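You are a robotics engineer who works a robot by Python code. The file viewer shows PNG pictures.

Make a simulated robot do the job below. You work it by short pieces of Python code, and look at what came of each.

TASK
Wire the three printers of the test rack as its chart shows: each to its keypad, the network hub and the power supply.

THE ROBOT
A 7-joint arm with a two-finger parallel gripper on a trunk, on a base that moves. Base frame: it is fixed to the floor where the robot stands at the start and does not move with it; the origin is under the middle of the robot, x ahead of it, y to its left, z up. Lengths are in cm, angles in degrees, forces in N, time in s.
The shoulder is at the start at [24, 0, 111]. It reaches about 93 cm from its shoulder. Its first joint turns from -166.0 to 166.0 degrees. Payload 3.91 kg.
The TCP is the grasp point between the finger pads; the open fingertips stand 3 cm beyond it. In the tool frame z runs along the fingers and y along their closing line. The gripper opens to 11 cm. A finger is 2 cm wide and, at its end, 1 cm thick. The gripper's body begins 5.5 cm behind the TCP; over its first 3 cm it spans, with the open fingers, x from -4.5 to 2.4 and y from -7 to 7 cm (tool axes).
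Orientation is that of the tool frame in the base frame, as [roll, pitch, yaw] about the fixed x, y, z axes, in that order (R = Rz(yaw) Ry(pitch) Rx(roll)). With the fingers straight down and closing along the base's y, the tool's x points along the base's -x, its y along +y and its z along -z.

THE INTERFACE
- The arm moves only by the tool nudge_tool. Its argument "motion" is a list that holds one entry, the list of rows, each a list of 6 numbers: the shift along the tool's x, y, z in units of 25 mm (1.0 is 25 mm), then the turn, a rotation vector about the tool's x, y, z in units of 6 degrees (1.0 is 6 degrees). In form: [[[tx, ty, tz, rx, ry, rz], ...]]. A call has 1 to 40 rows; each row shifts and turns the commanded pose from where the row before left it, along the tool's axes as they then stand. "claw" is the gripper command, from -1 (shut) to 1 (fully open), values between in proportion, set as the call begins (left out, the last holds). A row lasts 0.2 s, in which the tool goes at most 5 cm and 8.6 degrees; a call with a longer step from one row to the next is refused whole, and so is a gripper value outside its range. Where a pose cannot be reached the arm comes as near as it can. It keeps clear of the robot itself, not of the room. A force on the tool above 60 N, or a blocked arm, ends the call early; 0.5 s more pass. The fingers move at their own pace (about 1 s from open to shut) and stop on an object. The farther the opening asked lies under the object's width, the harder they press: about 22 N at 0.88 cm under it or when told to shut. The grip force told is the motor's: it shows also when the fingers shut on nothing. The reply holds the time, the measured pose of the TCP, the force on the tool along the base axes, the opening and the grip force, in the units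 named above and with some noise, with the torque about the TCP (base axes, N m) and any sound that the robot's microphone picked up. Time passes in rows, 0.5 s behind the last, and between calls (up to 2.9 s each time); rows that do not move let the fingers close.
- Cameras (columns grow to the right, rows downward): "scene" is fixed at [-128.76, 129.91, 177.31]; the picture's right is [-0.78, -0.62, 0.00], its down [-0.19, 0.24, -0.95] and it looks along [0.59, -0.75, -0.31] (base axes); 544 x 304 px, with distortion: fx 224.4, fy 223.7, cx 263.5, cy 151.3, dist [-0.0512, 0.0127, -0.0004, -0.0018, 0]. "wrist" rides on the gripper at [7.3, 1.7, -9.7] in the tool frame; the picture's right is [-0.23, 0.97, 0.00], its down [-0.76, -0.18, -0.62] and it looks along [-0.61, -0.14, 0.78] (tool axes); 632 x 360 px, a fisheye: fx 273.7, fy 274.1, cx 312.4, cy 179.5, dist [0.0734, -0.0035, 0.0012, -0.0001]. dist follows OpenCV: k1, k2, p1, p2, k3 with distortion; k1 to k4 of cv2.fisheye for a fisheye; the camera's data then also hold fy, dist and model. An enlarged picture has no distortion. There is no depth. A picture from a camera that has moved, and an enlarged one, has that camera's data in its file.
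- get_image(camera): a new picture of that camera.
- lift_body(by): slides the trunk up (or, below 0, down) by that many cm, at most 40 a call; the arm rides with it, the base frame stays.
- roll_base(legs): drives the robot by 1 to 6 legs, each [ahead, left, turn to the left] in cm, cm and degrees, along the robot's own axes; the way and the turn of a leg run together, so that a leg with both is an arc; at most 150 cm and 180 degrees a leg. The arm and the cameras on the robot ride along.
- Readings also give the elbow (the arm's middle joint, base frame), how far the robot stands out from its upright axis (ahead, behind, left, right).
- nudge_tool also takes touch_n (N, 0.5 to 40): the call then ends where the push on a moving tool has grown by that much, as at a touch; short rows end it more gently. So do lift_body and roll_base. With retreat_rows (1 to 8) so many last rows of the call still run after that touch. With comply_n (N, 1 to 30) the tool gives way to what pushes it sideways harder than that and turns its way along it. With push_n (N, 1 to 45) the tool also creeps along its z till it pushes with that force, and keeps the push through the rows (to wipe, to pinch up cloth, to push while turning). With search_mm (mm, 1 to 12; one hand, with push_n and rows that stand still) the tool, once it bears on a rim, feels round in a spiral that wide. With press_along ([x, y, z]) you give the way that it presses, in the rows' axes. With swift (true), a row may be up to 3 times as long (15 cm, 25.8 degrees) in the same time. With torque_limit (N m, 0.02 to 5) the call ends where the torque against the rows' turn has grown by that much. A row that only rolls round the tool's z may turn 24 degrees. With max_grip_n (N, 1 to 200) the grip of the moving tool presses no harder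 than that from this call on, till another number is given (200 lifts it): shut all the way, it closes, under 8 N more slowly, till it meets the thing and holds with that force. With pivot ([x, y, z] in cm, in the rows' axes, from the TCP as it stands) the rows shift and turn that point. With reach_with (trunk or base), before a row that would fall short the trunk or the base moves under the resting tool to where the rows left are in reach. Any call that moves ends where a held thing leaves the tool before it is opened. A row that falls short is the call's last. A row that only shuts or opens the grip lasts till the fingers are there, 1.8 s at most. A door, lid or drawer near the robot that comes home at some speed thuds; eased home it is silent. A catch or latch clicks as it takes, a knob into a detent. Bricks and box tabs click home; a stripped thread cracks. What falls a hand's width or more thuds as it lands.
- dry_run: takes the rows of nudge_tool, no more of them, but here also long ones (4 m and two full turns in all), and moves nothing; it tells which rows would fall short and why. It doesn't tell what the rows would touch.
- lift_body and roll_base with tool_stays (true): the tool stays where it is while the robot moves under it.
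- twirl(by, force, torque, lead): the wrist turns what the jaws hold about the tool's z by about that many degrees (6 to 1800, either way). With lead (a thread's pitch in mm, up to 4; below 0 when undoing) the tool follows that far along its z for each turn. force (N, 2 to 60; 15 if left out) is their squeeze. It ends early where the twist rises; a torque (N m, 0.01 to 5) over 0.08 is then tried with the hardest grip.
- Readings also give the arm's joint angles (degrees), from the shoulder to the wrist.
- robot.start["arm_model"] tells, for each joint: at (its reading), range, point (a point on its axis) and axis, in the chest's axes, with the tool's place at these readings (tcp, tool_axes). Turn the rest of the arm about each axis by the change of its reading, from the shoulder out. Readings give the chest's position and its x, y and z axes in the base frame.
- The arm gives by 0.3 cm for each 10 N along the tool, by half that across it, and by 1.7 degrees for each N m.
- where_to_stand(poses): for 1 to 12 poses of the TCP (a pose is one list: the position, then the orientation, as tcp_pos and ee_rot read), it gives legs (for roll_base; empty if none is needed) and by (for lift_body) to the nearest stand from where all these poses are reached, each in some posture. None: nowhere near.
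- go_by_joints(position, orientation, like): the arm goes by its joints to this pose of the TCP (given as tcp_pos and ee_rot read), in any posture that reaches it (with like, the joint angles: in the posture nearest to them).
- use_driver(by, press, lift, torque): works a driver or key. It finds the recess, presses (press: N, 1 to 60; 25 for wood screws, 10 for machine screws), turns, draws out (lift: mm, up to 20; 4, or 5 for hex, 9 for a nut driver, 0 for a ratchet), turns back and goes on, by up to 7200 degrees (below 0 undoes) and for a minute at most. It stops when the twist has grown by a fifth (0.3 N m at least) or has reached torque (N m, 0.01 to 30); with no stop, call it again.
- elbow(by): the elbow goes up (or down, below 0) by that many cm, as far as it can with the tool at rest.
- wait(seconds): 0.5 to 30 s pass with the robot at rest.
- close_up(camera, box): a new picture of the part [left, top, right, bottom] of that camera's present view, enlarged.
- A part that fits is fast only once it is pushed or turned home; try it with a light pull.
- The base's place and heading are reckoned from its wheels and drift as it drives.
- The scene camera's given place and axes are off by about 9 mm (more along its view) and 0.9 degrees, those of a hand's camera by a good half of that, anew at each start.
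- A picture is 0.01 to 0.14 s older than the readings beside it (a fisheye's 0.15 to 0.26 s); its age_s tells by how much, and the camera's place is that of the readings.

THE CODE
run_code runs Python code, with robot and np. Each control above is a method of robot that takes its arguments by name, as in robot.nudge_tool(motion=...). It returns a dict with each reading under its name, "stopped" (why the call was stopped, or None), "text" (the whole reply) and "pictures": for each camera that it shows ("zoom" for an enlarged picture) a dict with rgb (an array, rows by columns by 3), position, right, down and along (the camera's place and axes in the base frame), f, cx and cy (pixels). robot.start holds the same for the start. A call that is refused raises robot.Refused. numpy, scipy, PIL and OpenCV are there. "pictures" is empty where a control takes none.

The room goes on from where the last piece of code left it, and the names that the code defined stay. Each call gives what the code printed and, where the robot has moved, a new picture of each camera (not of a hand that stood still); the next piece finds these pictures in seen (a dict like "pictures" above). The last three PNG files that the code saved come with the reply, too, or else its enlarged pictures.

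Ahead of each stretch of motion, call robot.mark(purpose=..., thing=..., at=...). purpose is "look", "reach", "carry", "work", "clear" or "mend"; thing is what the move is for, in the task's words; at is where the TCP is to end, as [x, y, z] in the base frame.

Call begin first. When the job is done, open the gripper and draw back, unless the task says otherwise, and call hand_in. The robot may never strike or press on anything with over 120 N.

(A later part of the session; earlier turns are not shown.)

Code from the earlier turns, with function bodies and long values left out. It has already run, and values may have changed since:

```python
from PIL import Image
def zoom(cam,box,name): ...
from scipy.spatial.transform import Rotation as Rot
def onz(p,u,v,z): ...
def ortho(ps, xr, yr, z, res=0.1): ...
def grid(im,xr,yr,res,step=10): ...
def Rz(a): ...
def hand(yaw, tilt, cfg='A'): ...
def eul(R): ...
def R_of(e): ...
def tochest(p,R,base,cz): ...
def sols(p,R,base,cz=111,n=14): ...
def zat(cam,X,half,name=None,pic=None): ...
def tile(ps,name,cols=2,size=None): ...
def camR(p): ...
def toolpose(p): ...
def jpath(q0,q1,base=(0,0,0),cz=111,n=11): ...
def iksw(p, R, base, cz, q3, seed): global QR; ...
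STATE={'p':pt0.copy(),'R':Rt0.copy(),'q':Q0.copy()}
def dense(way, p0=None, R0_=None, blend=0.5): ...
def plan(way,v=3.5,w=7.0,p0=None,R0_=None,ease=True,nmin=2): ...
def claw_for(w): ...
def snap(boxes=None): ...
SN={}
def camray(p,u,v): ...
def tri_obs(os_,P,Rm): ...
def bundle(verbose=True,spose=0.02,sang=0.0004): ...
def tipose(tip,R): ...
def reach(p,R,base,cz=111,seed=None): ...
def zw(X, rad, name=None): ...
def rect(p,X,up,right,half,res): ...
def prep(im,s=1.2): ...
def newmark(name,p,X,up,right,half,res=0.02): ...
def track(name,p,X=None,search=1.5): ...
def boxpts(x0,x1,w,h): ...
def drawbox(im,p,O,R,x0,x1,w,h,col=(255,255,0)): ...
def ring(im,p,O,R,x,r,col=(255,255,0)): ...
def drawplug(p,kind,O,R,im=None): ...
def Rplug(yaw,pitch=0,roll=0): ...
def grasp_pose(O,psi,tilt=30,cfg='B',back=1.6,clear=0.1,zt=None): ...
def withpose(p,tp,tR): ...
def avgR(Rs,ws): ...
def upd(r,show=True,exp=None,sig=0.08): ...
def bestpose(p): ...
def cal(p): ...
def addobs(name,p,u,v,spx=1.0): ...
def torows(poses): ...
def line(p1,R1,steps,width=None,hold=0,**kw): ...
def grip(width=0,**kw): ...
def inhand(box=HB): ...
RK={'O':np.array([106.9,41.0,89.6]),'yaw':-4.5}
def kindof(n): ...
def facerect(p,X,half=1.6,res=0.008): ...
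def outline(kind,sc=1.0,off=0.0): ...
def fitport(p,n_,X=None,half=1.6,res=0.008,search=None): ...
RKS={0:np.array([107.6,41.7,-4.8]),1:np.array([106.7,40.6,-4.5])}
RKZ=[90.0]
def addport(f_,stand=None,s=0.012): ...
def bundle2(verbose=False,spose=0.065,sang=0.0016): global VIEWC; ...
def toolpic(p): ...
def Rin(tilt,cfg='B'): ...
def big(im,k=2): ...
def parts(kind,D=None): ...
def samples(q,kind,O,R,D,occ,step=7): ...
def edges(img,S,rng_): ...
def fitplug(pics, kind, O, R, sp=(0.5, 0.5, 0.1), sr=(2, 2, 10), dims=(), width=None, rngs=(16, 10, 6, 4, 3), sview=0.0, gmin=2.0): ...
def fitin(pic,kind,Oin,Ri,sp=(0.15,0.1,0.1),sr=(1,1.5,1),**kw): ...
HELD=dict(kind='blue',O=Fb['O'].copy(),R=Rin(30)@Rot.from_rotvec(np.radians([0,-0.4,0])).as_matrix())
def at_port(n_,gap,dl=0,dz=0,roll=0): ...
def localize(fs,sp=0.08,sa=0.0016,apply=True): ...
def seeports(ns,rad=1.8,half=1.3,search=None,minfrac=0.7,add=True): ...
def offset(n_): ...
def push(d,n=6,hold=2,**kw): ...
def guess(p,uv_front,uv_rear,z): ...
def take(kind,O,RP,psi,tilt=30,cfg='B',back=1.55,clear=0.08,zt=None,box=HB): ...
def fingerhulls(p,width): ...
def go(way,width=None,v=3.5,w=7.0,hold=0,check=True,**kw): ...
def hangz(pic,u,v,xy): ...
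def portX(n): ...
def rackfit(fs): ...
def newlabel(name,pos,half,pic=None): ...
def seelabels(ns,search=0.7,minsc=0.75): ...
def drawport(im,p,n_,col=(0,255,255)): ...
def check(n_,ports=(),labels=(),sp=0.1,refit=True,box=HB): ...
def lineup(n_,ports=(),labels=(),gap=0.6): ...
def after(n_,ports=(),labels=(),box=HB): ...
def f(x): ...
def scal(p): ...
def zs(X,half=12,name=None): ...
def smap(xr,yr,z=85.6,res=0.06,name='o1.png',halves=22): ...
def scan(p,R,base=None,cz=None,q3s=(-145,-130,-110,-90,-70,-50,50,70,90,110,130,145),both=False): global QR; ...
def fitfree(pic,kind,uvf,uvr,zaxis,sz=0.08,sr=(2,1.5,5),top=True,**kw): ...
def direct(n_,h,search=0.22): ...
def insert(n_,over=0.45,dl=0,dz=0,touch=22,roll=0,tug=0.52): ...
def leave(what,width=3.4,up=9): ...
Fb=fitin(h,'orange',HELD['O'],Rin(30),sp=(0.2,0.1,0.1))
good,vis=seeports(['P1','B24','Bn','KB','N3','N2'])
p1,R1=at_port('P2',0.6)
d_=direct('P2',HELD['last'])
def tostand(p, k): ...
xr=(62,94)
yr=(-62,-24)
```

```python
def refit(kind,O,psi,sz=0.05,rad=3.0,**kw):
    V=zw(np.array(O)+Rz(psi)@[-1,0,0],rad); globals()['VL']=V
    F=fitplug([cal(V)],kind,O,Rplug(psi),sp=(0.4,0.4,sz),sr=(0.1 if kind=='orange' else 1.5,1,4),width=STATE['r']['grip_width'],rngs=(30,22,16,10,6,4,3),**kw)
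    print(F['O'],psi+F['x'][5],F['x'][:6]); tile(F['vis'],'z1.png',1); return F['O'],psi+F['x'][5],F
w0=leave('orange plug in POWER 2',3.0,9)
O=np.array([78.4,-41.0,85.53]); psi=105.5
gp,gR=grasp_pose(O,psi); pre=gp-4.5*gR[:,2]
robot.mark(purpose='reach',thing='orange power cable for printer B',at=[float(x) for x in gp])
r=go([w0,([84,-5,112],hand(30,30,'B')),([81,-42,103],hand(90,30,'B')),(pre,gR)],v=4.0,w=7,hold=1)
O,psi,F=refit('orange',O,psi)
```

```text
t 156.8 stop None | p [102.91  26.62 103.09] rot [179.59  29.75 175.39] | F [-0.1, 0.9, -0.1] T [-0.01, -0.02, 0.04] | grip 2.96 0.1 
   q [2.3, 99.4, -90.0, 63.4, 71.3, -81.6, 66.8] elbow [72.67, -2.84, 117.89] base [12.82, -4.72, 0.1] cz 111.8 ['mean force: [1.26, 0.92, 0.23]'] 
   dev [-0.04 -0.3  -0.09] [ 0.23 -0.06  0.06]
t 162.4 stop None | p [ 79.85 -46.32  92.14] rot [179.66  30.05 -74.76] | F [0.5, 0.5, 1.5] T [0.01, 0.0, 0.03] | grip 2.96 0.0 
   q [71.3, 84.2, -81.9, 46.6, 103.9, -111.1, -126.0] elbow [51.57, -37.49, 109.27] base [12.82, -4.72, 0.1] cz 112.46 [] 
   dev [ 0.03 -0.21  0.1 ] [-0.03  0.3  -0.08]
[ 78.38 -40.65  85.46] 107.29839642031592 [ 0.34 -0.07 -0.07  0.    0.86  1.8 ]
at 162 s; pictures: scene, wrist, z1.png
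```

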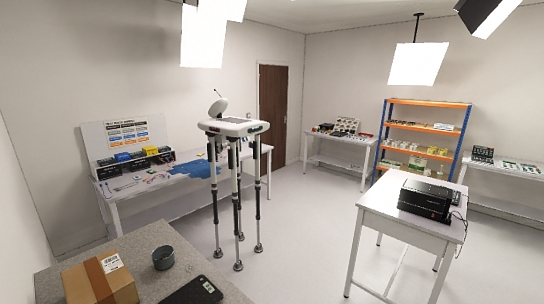

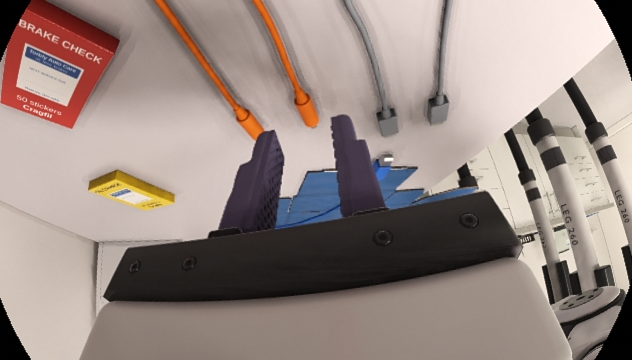

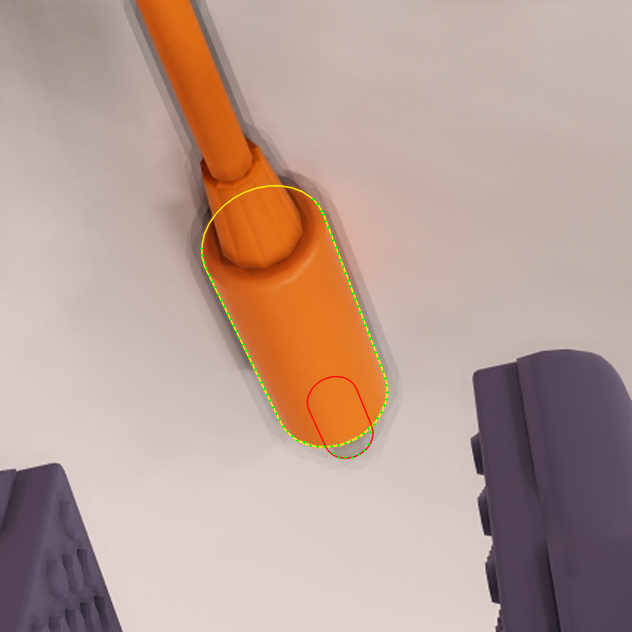

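```python
F=take('orange',O,Rplug(psi),psi,back=1.45,clear=0.03)
assert F is not None and 0.95<STATE['r']['grip_width']<1.2
robot.mark(purpose='carry',thing='orange power cable to the 24 V port of printer B',at=[float(x) for x in at_port('B24',0)[0]])
p=STATE['p']
r=go([(p+[0,1,8],STATE['R'],0.4),([82,-38,120],hand(40,45,'B')),([85,-37,156],hand(0,80,'B'),0.25),([81,-16,156],hand(10,82,'B'))],v=3.4,w=6,hold=1)
h=inhand(); Fb=fitin(h,'orange',HELD['O'],Rin(30),sp=(0.2,0.1,0.1)); tile([F['vis'][0],Fb['vis'][0]],'z1.png'); za=zoom('scene',[140,80,270,185],'z2.png')
```

```text
t 165.3 stop None | p [ 79.25 -43.52  88.17] rot [-179.84   29.79  -72.59] | F [-0.2, -0.2, 0.2] T [0.0, -0.02, 0.0] | grip 2.96 0.0 
   q [75.1, 79.5, -82.2, 56.6, 101.9, -107.7, -122.6] elbow [49.6, -38.03, 106.39] base [12.82, -4.72, 0.1] cz 112.46 [] 
   dev [-0.01 -0.09  0.12] [-0.16 -0.2   0.03]
t 166.2 stop None | p [ 79.25 -43.54  88.19] rot [-179.84   29.79  -72.59] | F [0.0, 0.8, -0.2] T [0.04, 0.06, -0.02] | grip 1.07 22.2 
   q [75.1, 79.5, -82.2, 56.7, 101.9, -107.7, -122.5] elbow [49.6, -38.03, 106.39] base [12.82, -4.72, 0.1] cz 112.46 ['mean force: [-0.32, 0.21, 0.23]'] 
   dev [-0.   -0.03  0.04] [-0.  0.  0.]
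in hand [-1.31 -0.01  3.76] plug axes [ 3.02 -0.01 -2.6 ] shift [-0.01 -0.01  0.12] roll,pitch(+down),yaw [ 0.15  0.42 -0.02] sd [0.06 0.01 0.03 0.97 0.47 0.16]
t 172.9 stop None | p [ 81.05 -15.87 155.93] rot [ 179.43   81.83 -170.41] | F [-0.5, 0.3, 0.1] T [0.01, -0.01, -0.01] | grip 1.07 21.8 
   q [74.7, 114.4, -29.3, 92.0, 88.0, -70.4, 27.5] elbow [47.1, -34.45, 129.34] base [12.82, -4.72, 0.1] cz 111.57 [] 
   dev [ 0.06  0.17 -0.09] [0.05 0.18 0.15]
in hand [-1.32 -0.    3.76] plug axes [ 3.03 -0.   -2.59] shift [0.01 0.01 0.01] roll,pitch(+down),yaw [ 0.01 -0.03  0.23] sd [0.05 0.01 0.03 0.96 0.49 0.16]
at 174 s; pictures: scene, wrist, z1.png, z2.png
```

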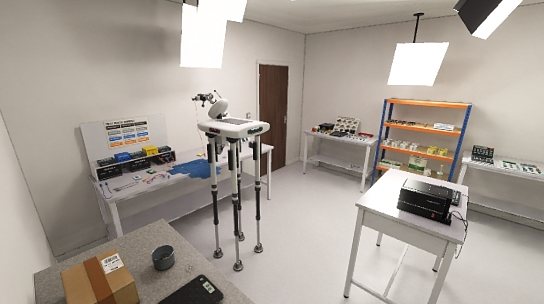

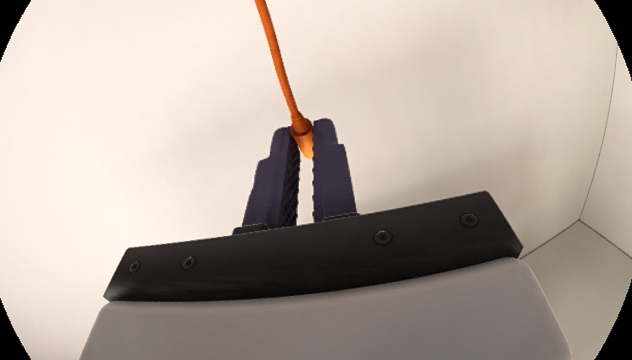

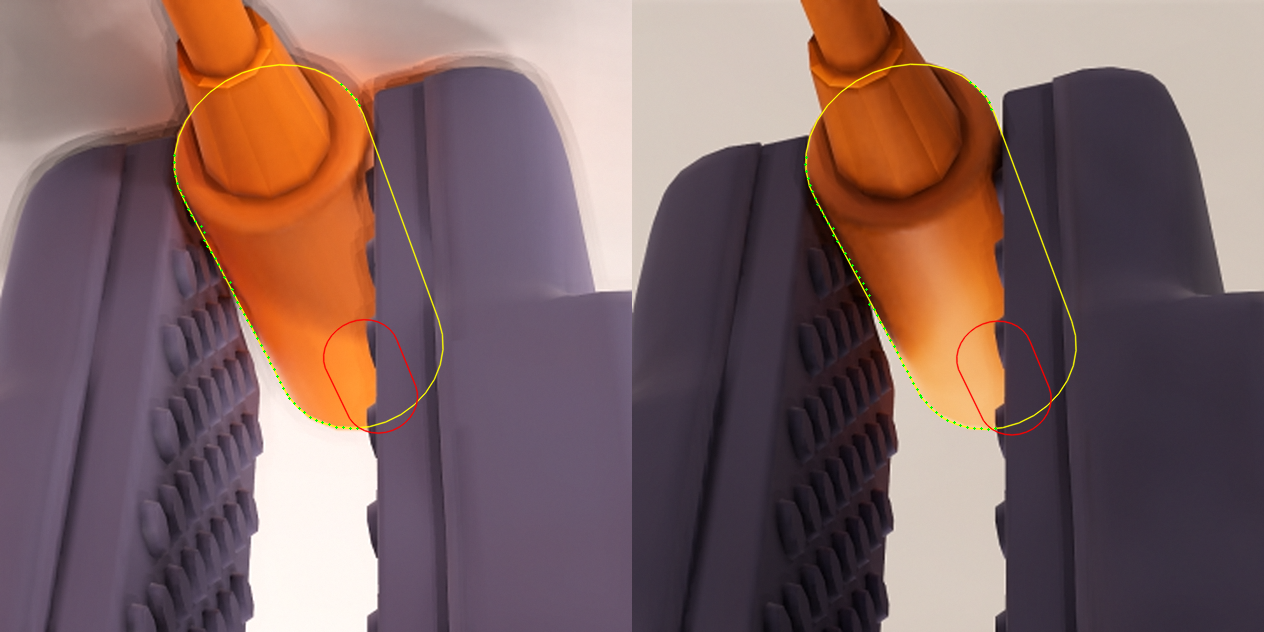

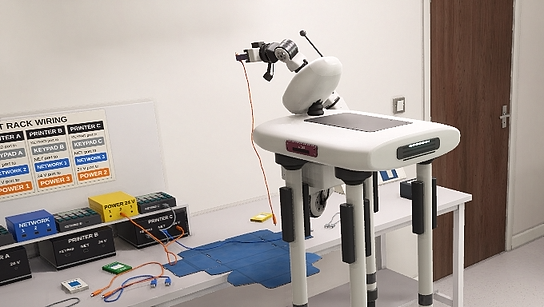

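```python
za=zoom('scene',[170,100,230,175],'z2.png'); ps=smap((58,108),(-35,45),res=0.08); zb=zs([92,18,90],22,'z1.png')
```

```text
at 178 s; pictures: z2.png, o1.png, z1.png
```

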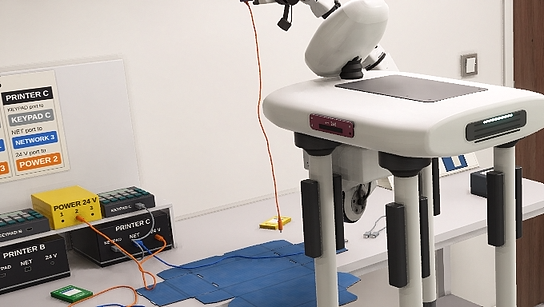

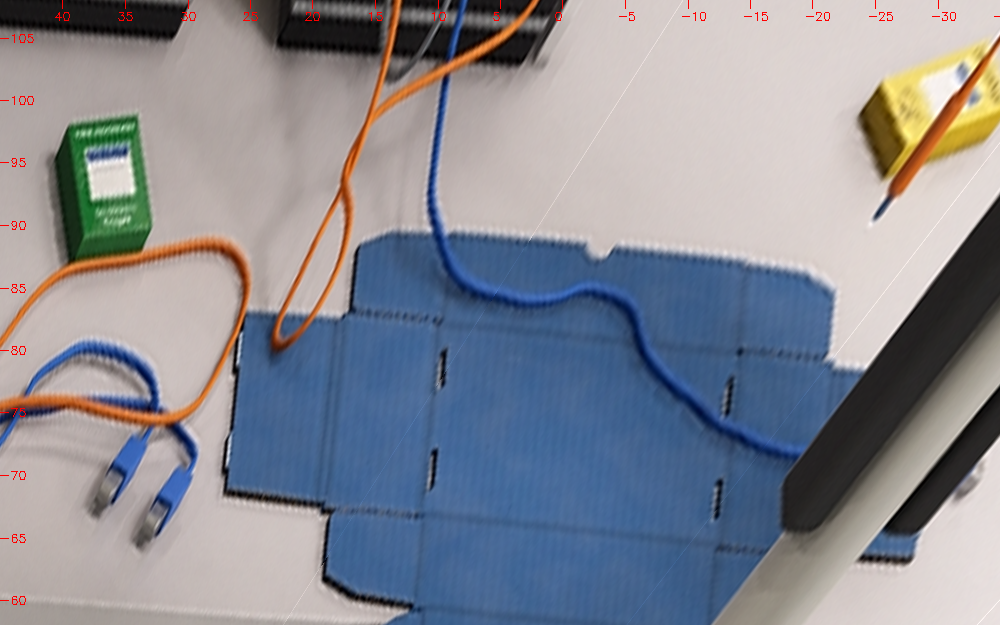

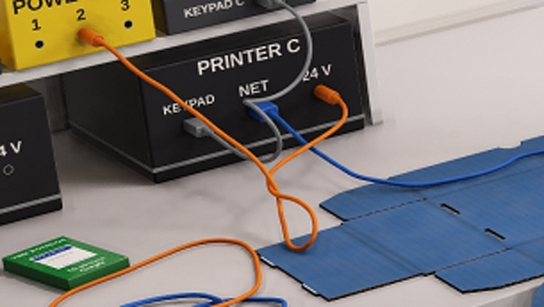

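```python
HELD['O']=Fb['O']
p1,R1=at_port('B24',7,0,7)
r=go([([76,-5,152],hand(35,82,'B')),([70,10,136],hand(45,70,'B')),([75,24,120],hand(30,50,'B')),([86,33,107],hand(5,35,'B')),(p1,R1)],v=3.0,w=6,hold=1)
good,vis=seeports(['Bn','Bk','N3','N2','A24'],half=1.6,rad=2.2); fs,_=seelabels(['tCk']); localize(good+fs,sp=0.12)
za=zs([85,18,90],30,'z2.png'); tile(vis,'z1.png',5,250)
```

```text
t 186.6 stop None | p [95.73 35.11 99.49] rot [179.97  30.14 175.7 ] | F [-0.9, 0.2, 0.1] T [-0.02, -0.05, 0.0] | grip 1.07 22.2 
   q [-5.7, 96.4, -90.0, 68.1, 66.4, -86.2, 78.6] elbow [72.16, 2.41, 115.35] base [12.82, -4.72, 0.1] cz 111.53 [] 
   dev [ 0.15 -0.16 -0.08] [ 0.01 -0.14  0.19]
  Bn [-0.06 -0.14] scale 0.984 frac 1.00
  Bk [-0.06 -0.15] scale 0.996 frac 1.00
  N3 [-0.09 -0.16] scale 0.990 frac 1.00
  N2 [-0.1  -0.16] scale 0.985 frac 1.00
  A24 [-0.12 -0.19] scale 0.972 frac 1.00
   tCk [-0.2 -0.1] score 0.97
localize: dp [-0.06 -0.04  0.18] dr [-0.01  0.03 -0.2 ] res [1.  0.6 0.6 0.5 0.3 0.8]
at 187 s; pictures: scene, wrist, z2.png, z1.png
```

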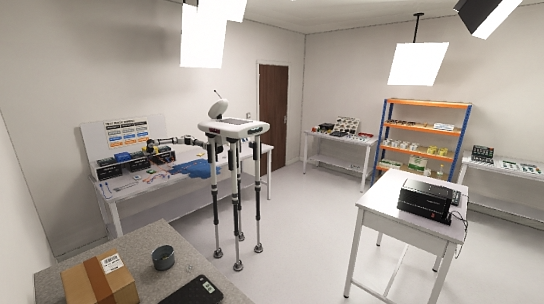

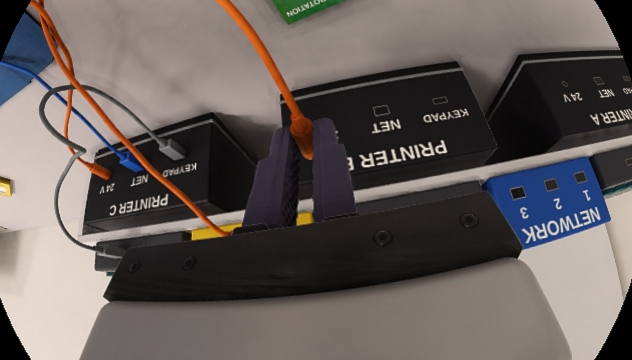

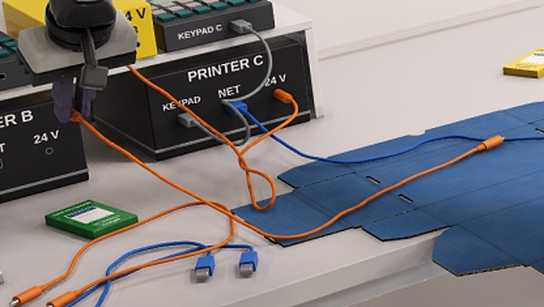

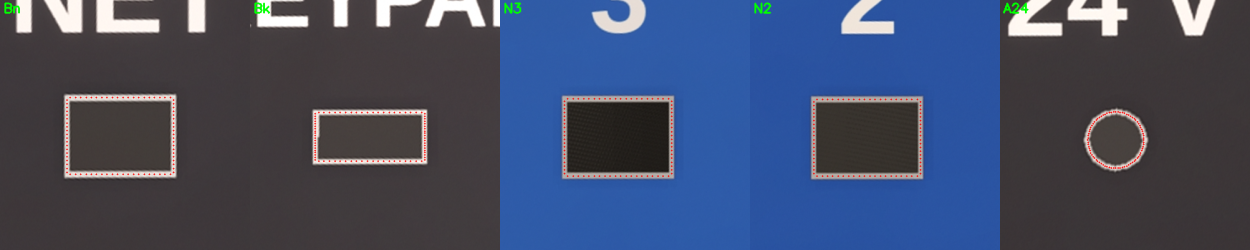

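```python
lineup('B24',['Bn','Bk','A24'],['tCk']); d_=direct('B24',HELD['last'])
```

```text
t 188.9 stop None | p [102.04  34.67  92.54] rot [179.9   30.13 175.52] | F [-0.2, 0.5, -0.5] T [0.02, 0.0, 0.02] | grip 1.07 21.9 
   q [-10.8, 89.6, -92.0, 50.9, 62.9, -76.6, 69.8] elbow [71.47, 5.12, 111.12] base [12.82, -4.72, 0.1] cz 111.66 ['mean force: [-0.18, 0.32, -0.18]'] 
   dev [ 0.06 -0.08 -0.01] [ 0.08 -0.13  0.05]
  Bn [0.01 0.02] scale 0.984 frac 1.00
  Bk [0.   0.03] scale 0.993 frac 1.00
  A24 [-0.    0.02] scale 0.940 frac 0.55
   tCk [-0.02  0.  ] score 0.99
localize: dp [-0.02  0.01 -0.01] dr [-0.05  0.   -0.01] res [0.4 0.3 0.2]
in hand [-1.3  -0.    3.71] plug axes [ 2.98 -0.   -2.56] shift [-0.05 -0.    0.03] roll,pitch(+down),yaw [ 0.18 -0.32  0.01] sd [0.05 0.01 0.02 0.97 0.46 0.16]
nose - port (in,left,up) [-0.61 -0.05  0.03] angles [ 0.04 -0.45  0.04]
direct: port hidden
at 189 s; pictures: scene, wrist, z1.png
```

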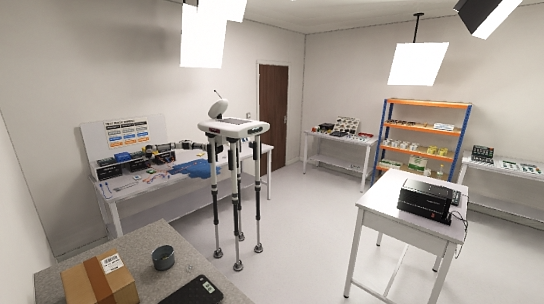

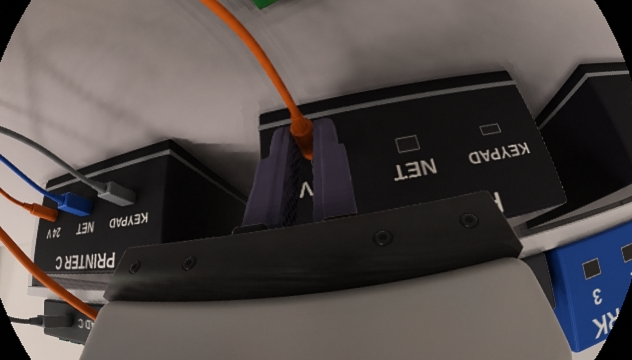

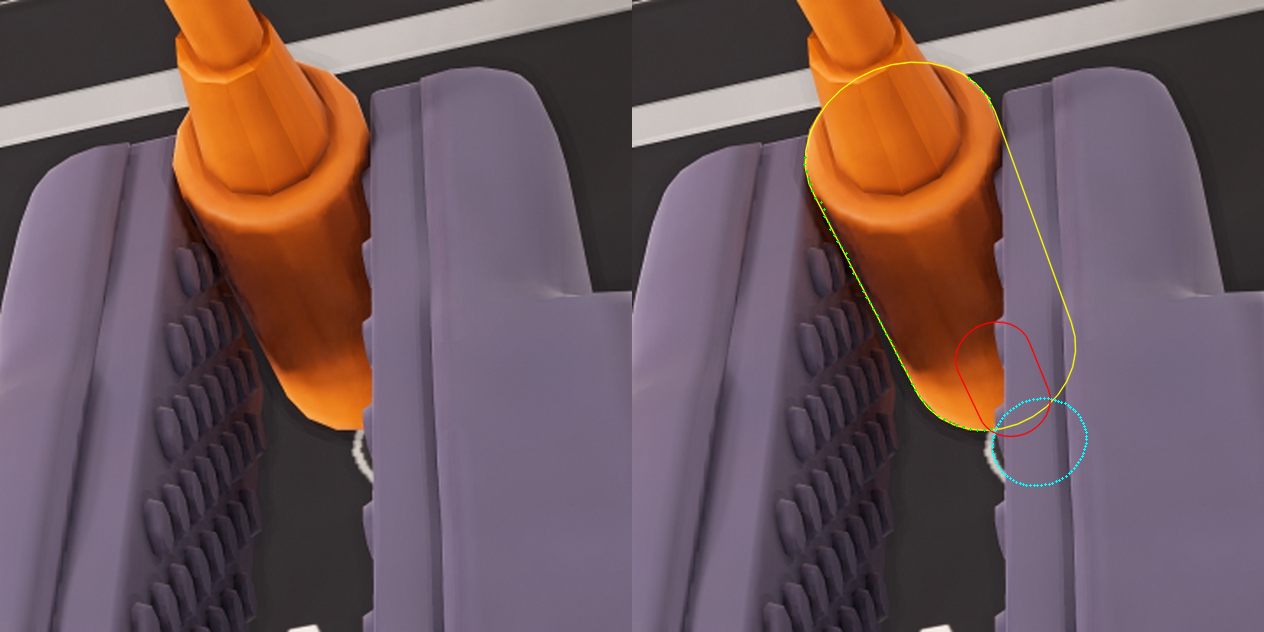

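```python
r=insert('B24',dl=-0.025,dz=0,over=0.42); after('B24',['Bn','Bk'],['tCk'])
ps=smap((60,95),(-25,20),z=85.85,res=0.06)
```

```text
nose - port (in,left,up) [-0.61 -0.05  0.03] angles [ 0.04 -0.45  0.04]
t 191.9 stop None | p [103.58  34.65  92.54] rot [-179.63   29.07  175.54] | F [-10.6, -3.1, -0.8] T [-0.09, 0.27, -0.14] | grip 1.07 22.2 
   q [-14.1, 89.2, -90.9, 42.4, 63.9, -75.7, 64.7] elbow [71.37, 7.29, 110.98] base [12.82, -4.72, 0.1] cz 111.73 ['mean force: [-9.96, -3.14, 0.47]', 'heard: snap'] 
   dev None None
nose - port (in,left,up) [ 0.9   0.02 -0.03] angles [-0.33  0.61 -0.16]
t 192.8 stop None | p [103.55  34.57  92.46] rot [-179.87   30.01  175.51] | F [1.7, -1.5, 1.5] T [-0.04, -0.06, -0.07] | grip 1.07 22.6 
   q [-13.3, 88.5, -91.3, 44.3, 62.6, -74.9, 66.3] elbow [71.17, 6.62, 111.62] base [12.83, -4.72, 0.0] cz 112.48 ['mean force: [0.5, -1.25, 0.52]'] 
   dev None None
  Bn [ 0.04 -0.1 ] scale 0.984 frac 1.00
  Bk [ 0.03 -0.1 ] scale 0.993 frac 1.00
   tCk [-0.04 -0.09] score 1.00
localize: dp [-0.02  0.04  0.11] dr [-0.03 -0.01 -0.12] res [0.4 0.3 0.1]
in hand [-1.27 -0.    3.68] plug axes [ 2.93 -0.   -2.56] shift [-0.04  0.    0.01] roll,pitch(+down),yaw [ 0.18  0.04 -0.07] sd [0.05 0.01 0.03 0.96 0.51 0.17]
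body front - port [-0.06 -0.01  0.07]
at 193 s; pictures: scene, wrist, z1.png, o1.png
```

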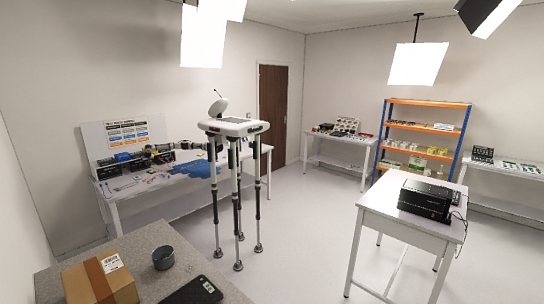

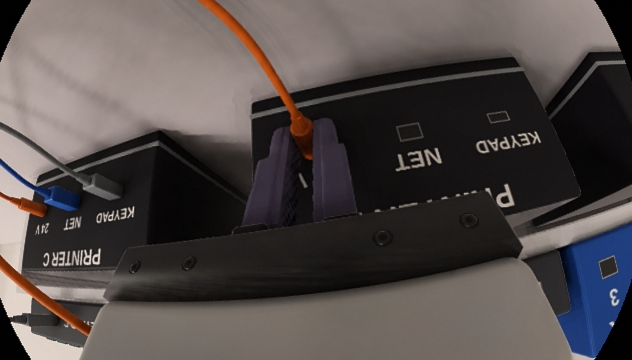

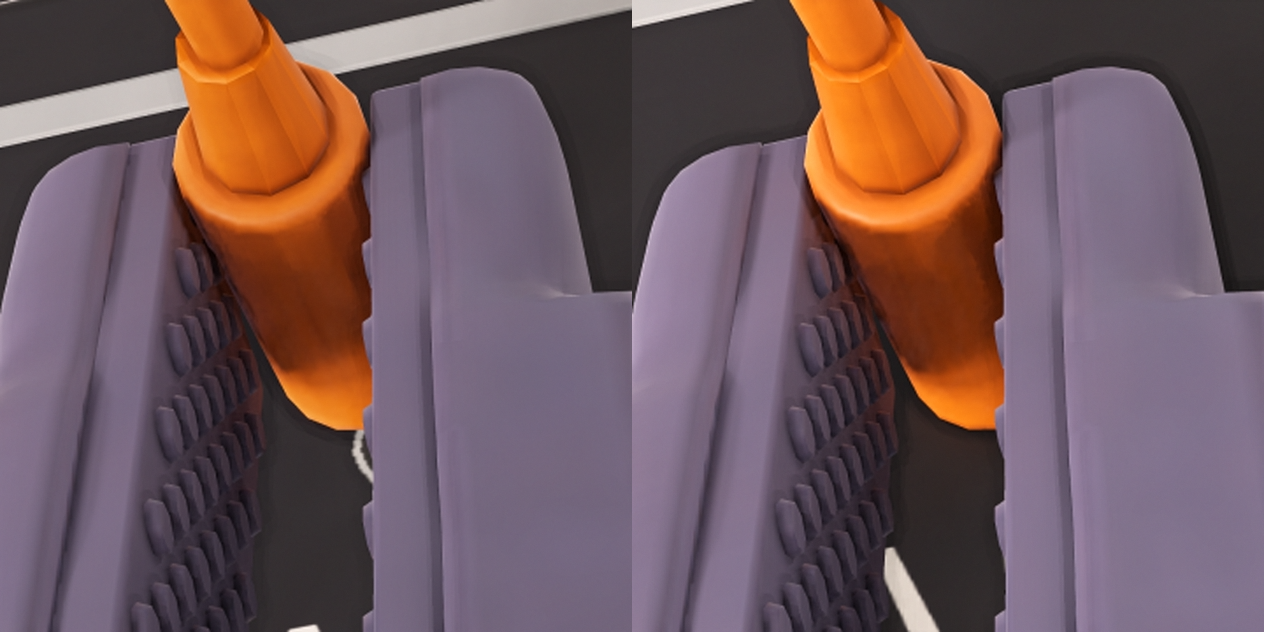

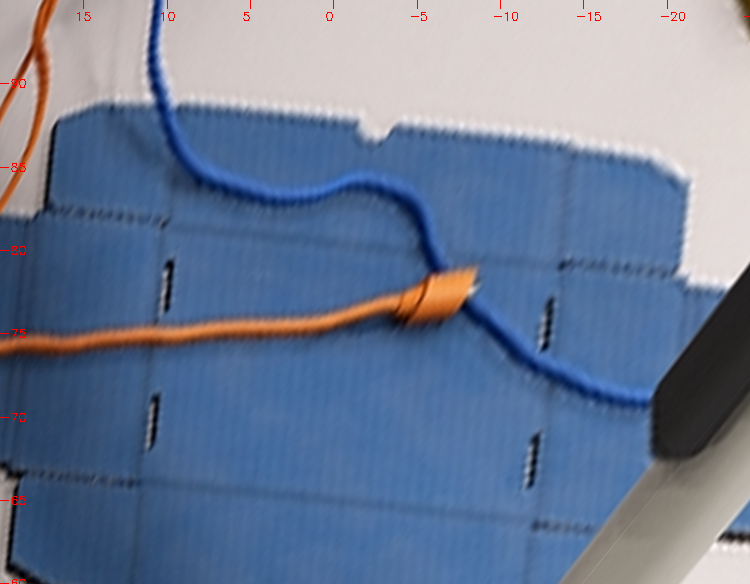

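```python
w0=leave('orange plug in printer B',2.6,14)
O=np.array([77.5,-7.7,85.87]); psi=-79
gp,gR=grasp_pose(O,psi,zt=85.3); pre=gp-4.5*gR[:,2]
robot.mark(purpose='reach',thing='free end of the orange power cable of printer B',at=[float(x) for x in gp])
r=go([w0,([80,18,106],hand(-35,30,'B')),([76,2,99],hand(-72,30,'B')),(pre,gR)],v=3.6,w=7,hold=1)
V14=zw(O+Rz(psi)@[-1,0,0],3.5,'z1.png')
```

```text
t 193.7 stop None | p [103.53  34.63  92.55] rot [179.76  29.65 175.36] | F [1.0, -0.1, -1.2] T [-0.03, -0.02, 0.0] | grip 2.55 0.1 
   q [-13.3, 88.4, -91.0, 44.3, 62.8, -74.8, 66.2] elbow [71.17, 6.62, 111.62] base [12.82, -4.72, 0.1] cz 112.47 ['mean force: [1.11, -0.81, 0.59]'] 
   dev [ 0.01  0.05 -0.07] [0.37 0.34 0.15]
t 198.3 stop None | p [76.39 -2.4  92.52] rot [-179.94   30.17  101.26] | F [-0.7, 1.1, -0.7] T [0.0, 0.02, 0.01] | grip 2.55 0.0 
   q [42.1, 106.2, -101.2, 124.9, 86.7, -100.1, 159.6] elbow [65.06, -25.67, 121.03] base [12.82, -4.72, 0.1] cz 111.77 [] 
   dev [-0.12  0.07  0.16] [-0.18  0.02  0.23]
at 198 s; pictures: scene, wrist, z1.png
```

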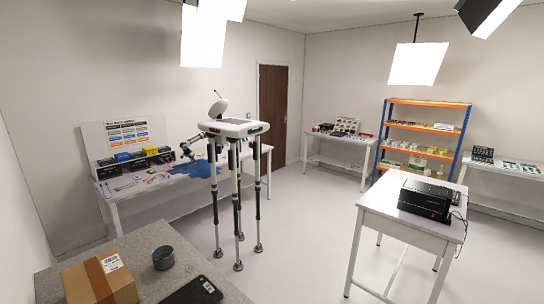

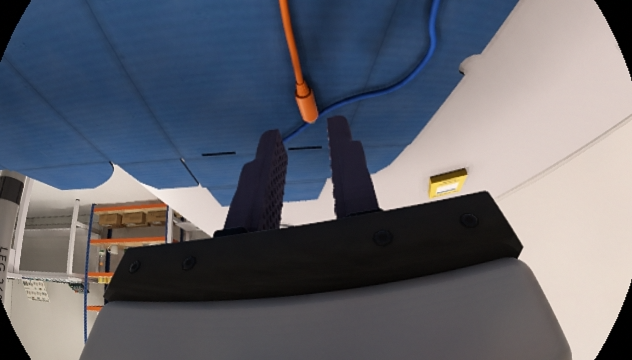

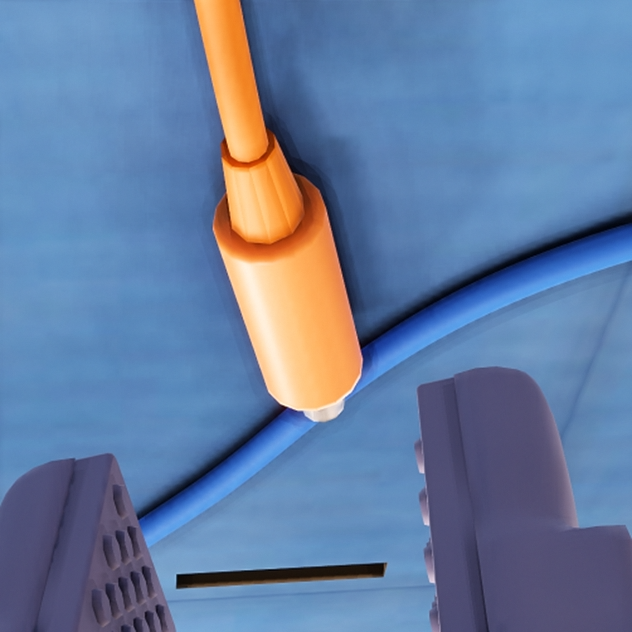

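```python
O,psi,F=fitfree(V14,'orange',(315,375),(267,218),85.85,top=False,sr=(0.1,4,5),sz=0.12)
q=cal(V14); Rp=Rz(psi)
for uv in [(632,237),(500,287),(420,330),(375,358),(280,432)]: print(Rp.T@(onz(q,*uv,85.52)-O))
```

```text
len 2.87 O [77.3  -7.38 85.9 ] psi -81.0 roll,pitch(+down) [-0.    0.98] sd [0.06 0.01 0.04 0.1  0.51 0.15]
[-0.75  3.83 -0.38]
[-0.32  2.31 -0.38]
[ 0.19  1.32 -0.38]
[ 0.57  0.72 -0.38]
[ 1.76 -0.68 -0.38]
at 198 s; pictures: z1.png
```

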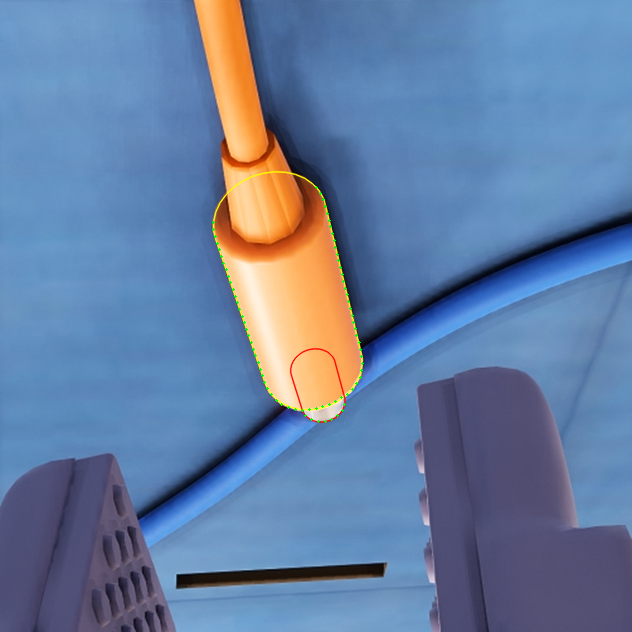

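```python
F=take('orange',O,Rplug(psi),psi,back=1.5,clear=0.04,zt=85.3)
assert F is not None and 0.95<STATE['r']['grip_width']<1.2
robot.mark(purpose='carry',thing='orange cable of printer B to POWER 3',at=[float(x) for x in at_port('P3',0)[0]])
p=STATE['p']; p1,R1=at_port('P3',4.5,0,1.5)
r=go([(p+[0,1,10],STATE['R'],0.45),([81,14,112],hand(-25,32,'B')),([90,22,108],hand(-4,30,'B')),(p1,R1)],v=3.2,w=7,hold=1)
h=inhand(); Fb=fitin(h,'orange',HELD['O'],Rin(30),sp=(0.2,0.1,0.1)); tile([F['vis'][0],Fb['vis'][0]],'z1.png'); za=zs([88,22,92],26,'z2.png')
```

```text
t 201.4 stop None | p [76.86 -4.42 88.42] rot [-179.82   30.36   98.61] | F [0.8, -0.3, -0.7] T [-0.02, -0.01, 0.01] | grip 2.55 0.1 
   q [43.3, 103.5, -106.6, 123.5, 82.3, -97.4, 160.4] elbow [64.91, -26.57, 118.66] base [12.82, -4.72, 0.1] cz 111.46 [] 
   dev [ 0.05 -0.01 -0.03] [-0.38  0.1  -0.48]
t 202.4 stop None | p [76.87 -4.43 88.42] rot [-179.82   30.36   98.61] | F [0.1, -1.0, 0.8] T [0.0, -0.01, 0.01] | grip 1.07 22.0 
   q [43.3, 103.5, -106.6, 123.5, 82.3, -97.4, 160.4] elbow [64.48, -26.27, 118.78] base [12.82, -4.72, 0.1] cz 111.46 ['mean force: [-0.36, -0.11, -0.22]'] 
   dev [ 0.02 -0.01 -0.01] [ 0. -0. -0.]
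in hand [-1.31 -0.02  3.68] plug axes [ 2.98 -0.02 -2.53] shift [ 0.01 -0.02  0.  ] roll,pitch(+down),yaw [ 0.11  0.6  -0.84] sd [0.06 0.01 0.03 0.96 0.49 0.17]
t 206.8 stop None | p [ 97.15  23.35 104.72] rot [179.76  30.11 175.54] | F [1.1, 0.5, 0.1] T [0.02, -0.01, -0.02] | grip 1.07 21.7 
   q [12.3, 103.9, -89.4, 82.8, 74.7, -84.5, 76.0] elbow [71.76, -8.68, 120.32] base [12.82, -4.72, 0.1] cz 111.41 [] 
   dev [-0.09  0.08  0.29] [ 0.2  -0.13  0.15]
in hand [-1.3  -0.03  3.67] plug axes [ 2.97 -0.03 -2.53] shift [-0.01 -0.    0.  ] roll,pitch(+down),yaw [ 0.13  0.58 -0.96] sd [0.06 0.01 0.03 0.96 0.45 0.15]
at 207 s; pictures: scene, wrist, z1.png, z2.png
```

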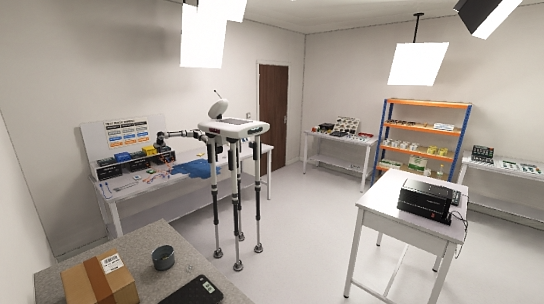

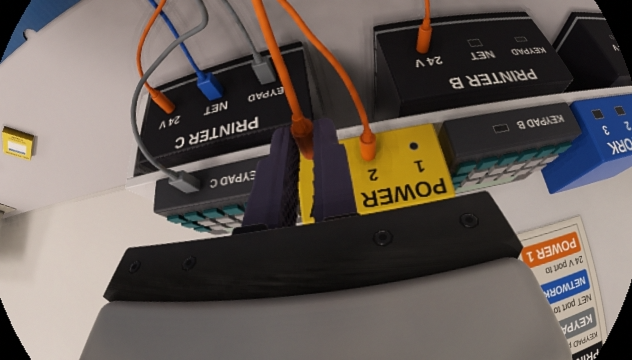

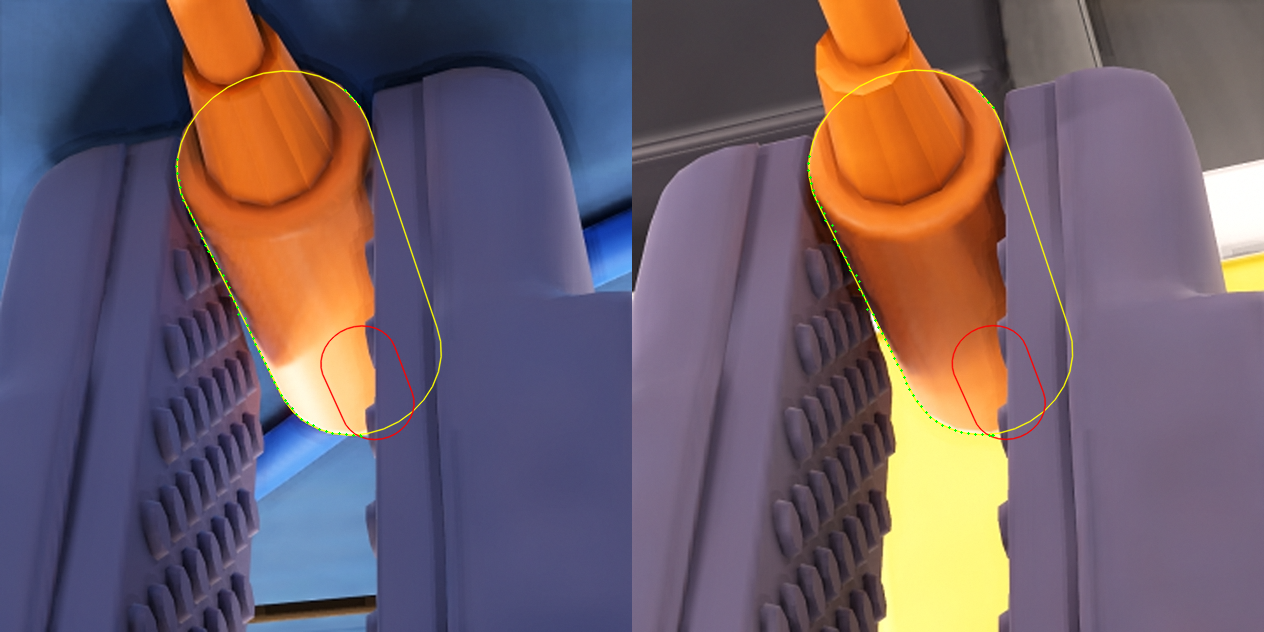

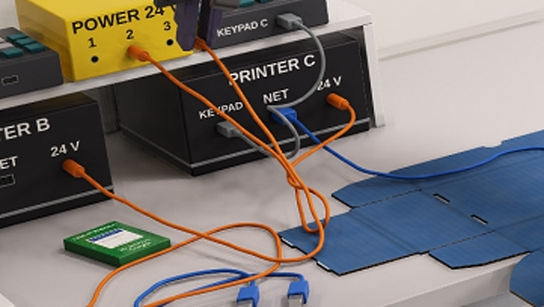

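```python
HELD['O']=Fb['O']; HELD['R']=Rin(30)@Rot.from_rotvec(np.radians([0,Fb['x'][4]*0.5,0])).as_matrix()
good,vis=seeports(['P1','Bn','KB']); fs,_=seelabels(['tCn','tC24']); localize(good+fs)
p1,R1=at_port('P3',0.6,0.05)
r=line(p1,R1,[2,4,5,5,4,3,2,1],hold=2); check('P3',['P1','KB','Bn'],['tCn','tC24']); d_=direct('P3',HELD['last'])
```

```text
P1 [-0.    0.06] scale 0.949 frac 1.00
  Bn [0.1  0.19] scale 0.970 frac 1.00
  KB [0.08 0.06] scale 0.987 frac 1.00
   tCn [-0.27  0.17] score 0.99
   tC24 [-0.36  0.16] score 0.99
localize: dp [-0.27 -0.05  0.08] dr [-0.06  0.02 -0.06] res [0.6 0.2 0.3 0.3 0.3]
t 208.8 stop None | p [101.17  23.04 102.93] rot [179.83  30.11 175.6 ] | F [0.6, 0.3, 0.0] T [-0.01, -0.04, 0.0] | grip 1.07 22.1 
   q [9.6, 101.3, -91.2, 73.8, 73.0, -81.1, 70.3] elbow [72.08, -6.99, 118.88] base [12.82, -4.72, 0.1] cz 111.73 ['mean force: [0.08, -0.42, -0.2]'] 
   dev [ 0.12 -0.   -0.09] [0.16 0.17 0.17]
  P1 [-0.03 -0.06] scale 0.969 frac 1.00
  KB [-0.12 -0.08] scale 1.004 frac 1.00
  Bn [-0.12 -0.18] scale 0.996 frac 1.00
   tCn [ 0.08 -0.09] score 1.00
   tC24 [ 0.12 -0.09] score 1.00
localize: dp [0.11 0.   0.  ] dr [ 0.03 -0.02 -0.08] res [0.5 0.5 0.4 0.4 0.2]
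in hand [-1.31 -0.02  3.67] plug axes [ 2.98 -0.02 -2.51] shift [0.   0.01 0.  ] roll,pitch(+down),yaw [ 0.03  0.27 -0.73] sd [0.05 0.01 0.02 0.95 0.43 0.17]
nose - port (in,left,up) [-0.44  0.09 -0.06] angles [0.17 0.43 0.1 ]
direct: port is left -0.025 up 0.005 of the model; points 18, seen 1.00
at 209 s; pictures: scene, wrist, z1.png
```

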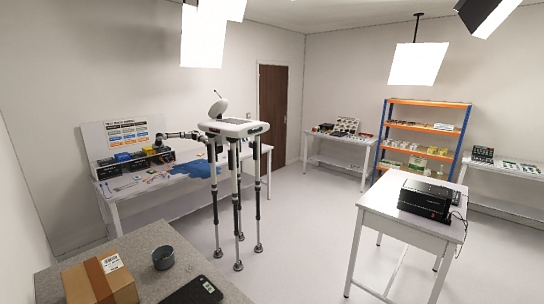

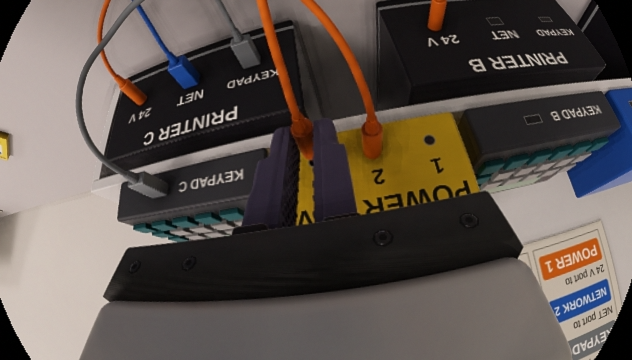

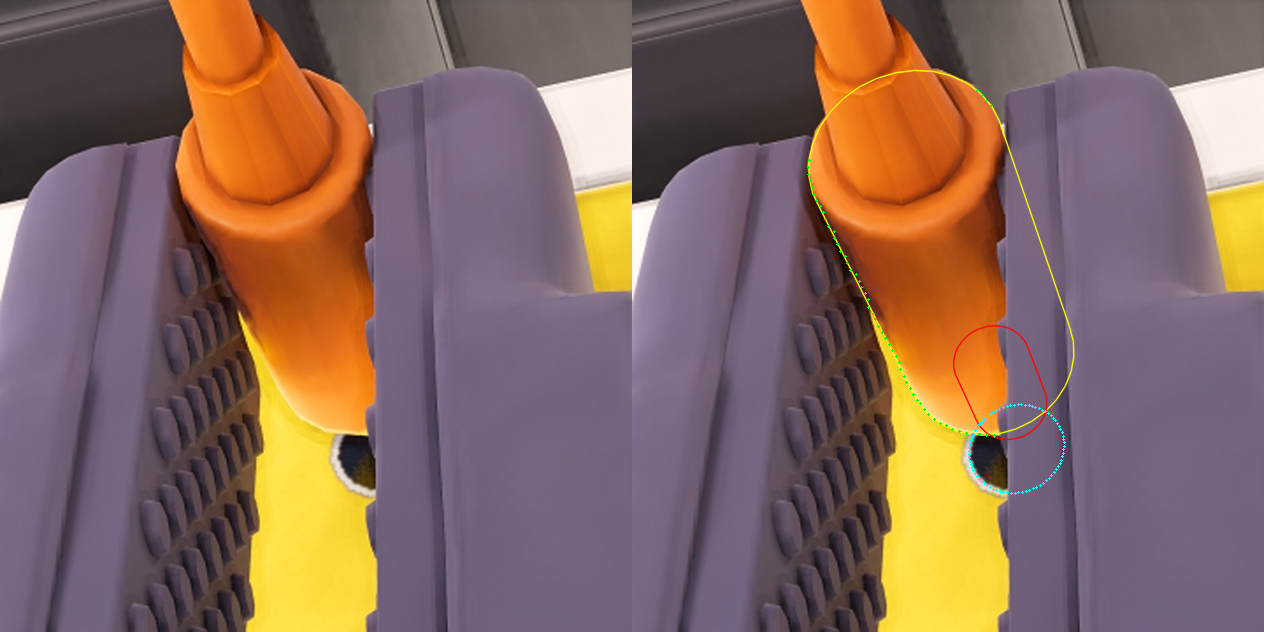

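```python
r=insert('P3',dl=d_[0]+0.01,dz=d_[1],over=0.42); after('P3',['P1','KB'],['tCn'])
ps=smap((60,105),(15,65),z=85.6,res=0.055)
```

```text
nose - port (in,left,up) [-0.44  0.09 -0.06] angles [0.17 0.43 0.1 ]
t 211.8 stop None | p [102.55  22.76 103.05] rot [-179.88   29.94  175.73] | F [-12.2, -2.2, -0.9] T [-0.07, 0.35, -0.11] | grip 1.07 22.1 
   q [8.2, 100.7, -91.0, 69.8, 72.9, -80.9, 67.5] elbow [72.29, -6.36, 118.26] base [12.82, -4.72, 0.1] cz 111.72 ['mean force: [-13.19, -2.42, -1.77]', 'heard: snap'] 
   dev None None
nose - port (in,left,up) [ 0.85 -0.1   0.04] angles [-0.11  0.61  0.15]
t 212.7 stop None | p [102.6   22.76 102.99] rot [179.89  30.77 175.59] | F [-0.6, -0.9, 0.8] T [-0.01, -0.02, 0.01] | grip 1.07 21.9 
   q [8.8, 100.7, -91.0, 71.1, 72.0, -80.5, 68.5] elbow [72.47, -6.54, 118.39] base [12.83, -4.72, 0.1] cz 111.53 ['mean force: [-0.68, -0.66, 1.12]'] 
   dev None None
  P1 [ 0.11 -0.01] scale 0.960 frac 1.00
  KB [ 0.09 -0.02] scale 0.995 frac 1.00
   tCn [0.05 0.03] score 1.00
localize: dp [-0.02  0.1   0.02] dr [-0.    0.01 -0.09] res [0.3 0.2 0.1]
in hand [-1.31 -0.02  3.7 ] plug axes [ 3.01 -0.02 -2.52] shift [ 0.02 -0.01 -0.02] roll,pitch(+down),yaw [ 0.08  0.15 -0.56] sd [0.06 0.01 0.03 0.97 0.56 0.19]
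body front - port [ 0.   -0.01  0.04]
at 213 s; pictures: scene, wrist, z1.png, o1.png
```

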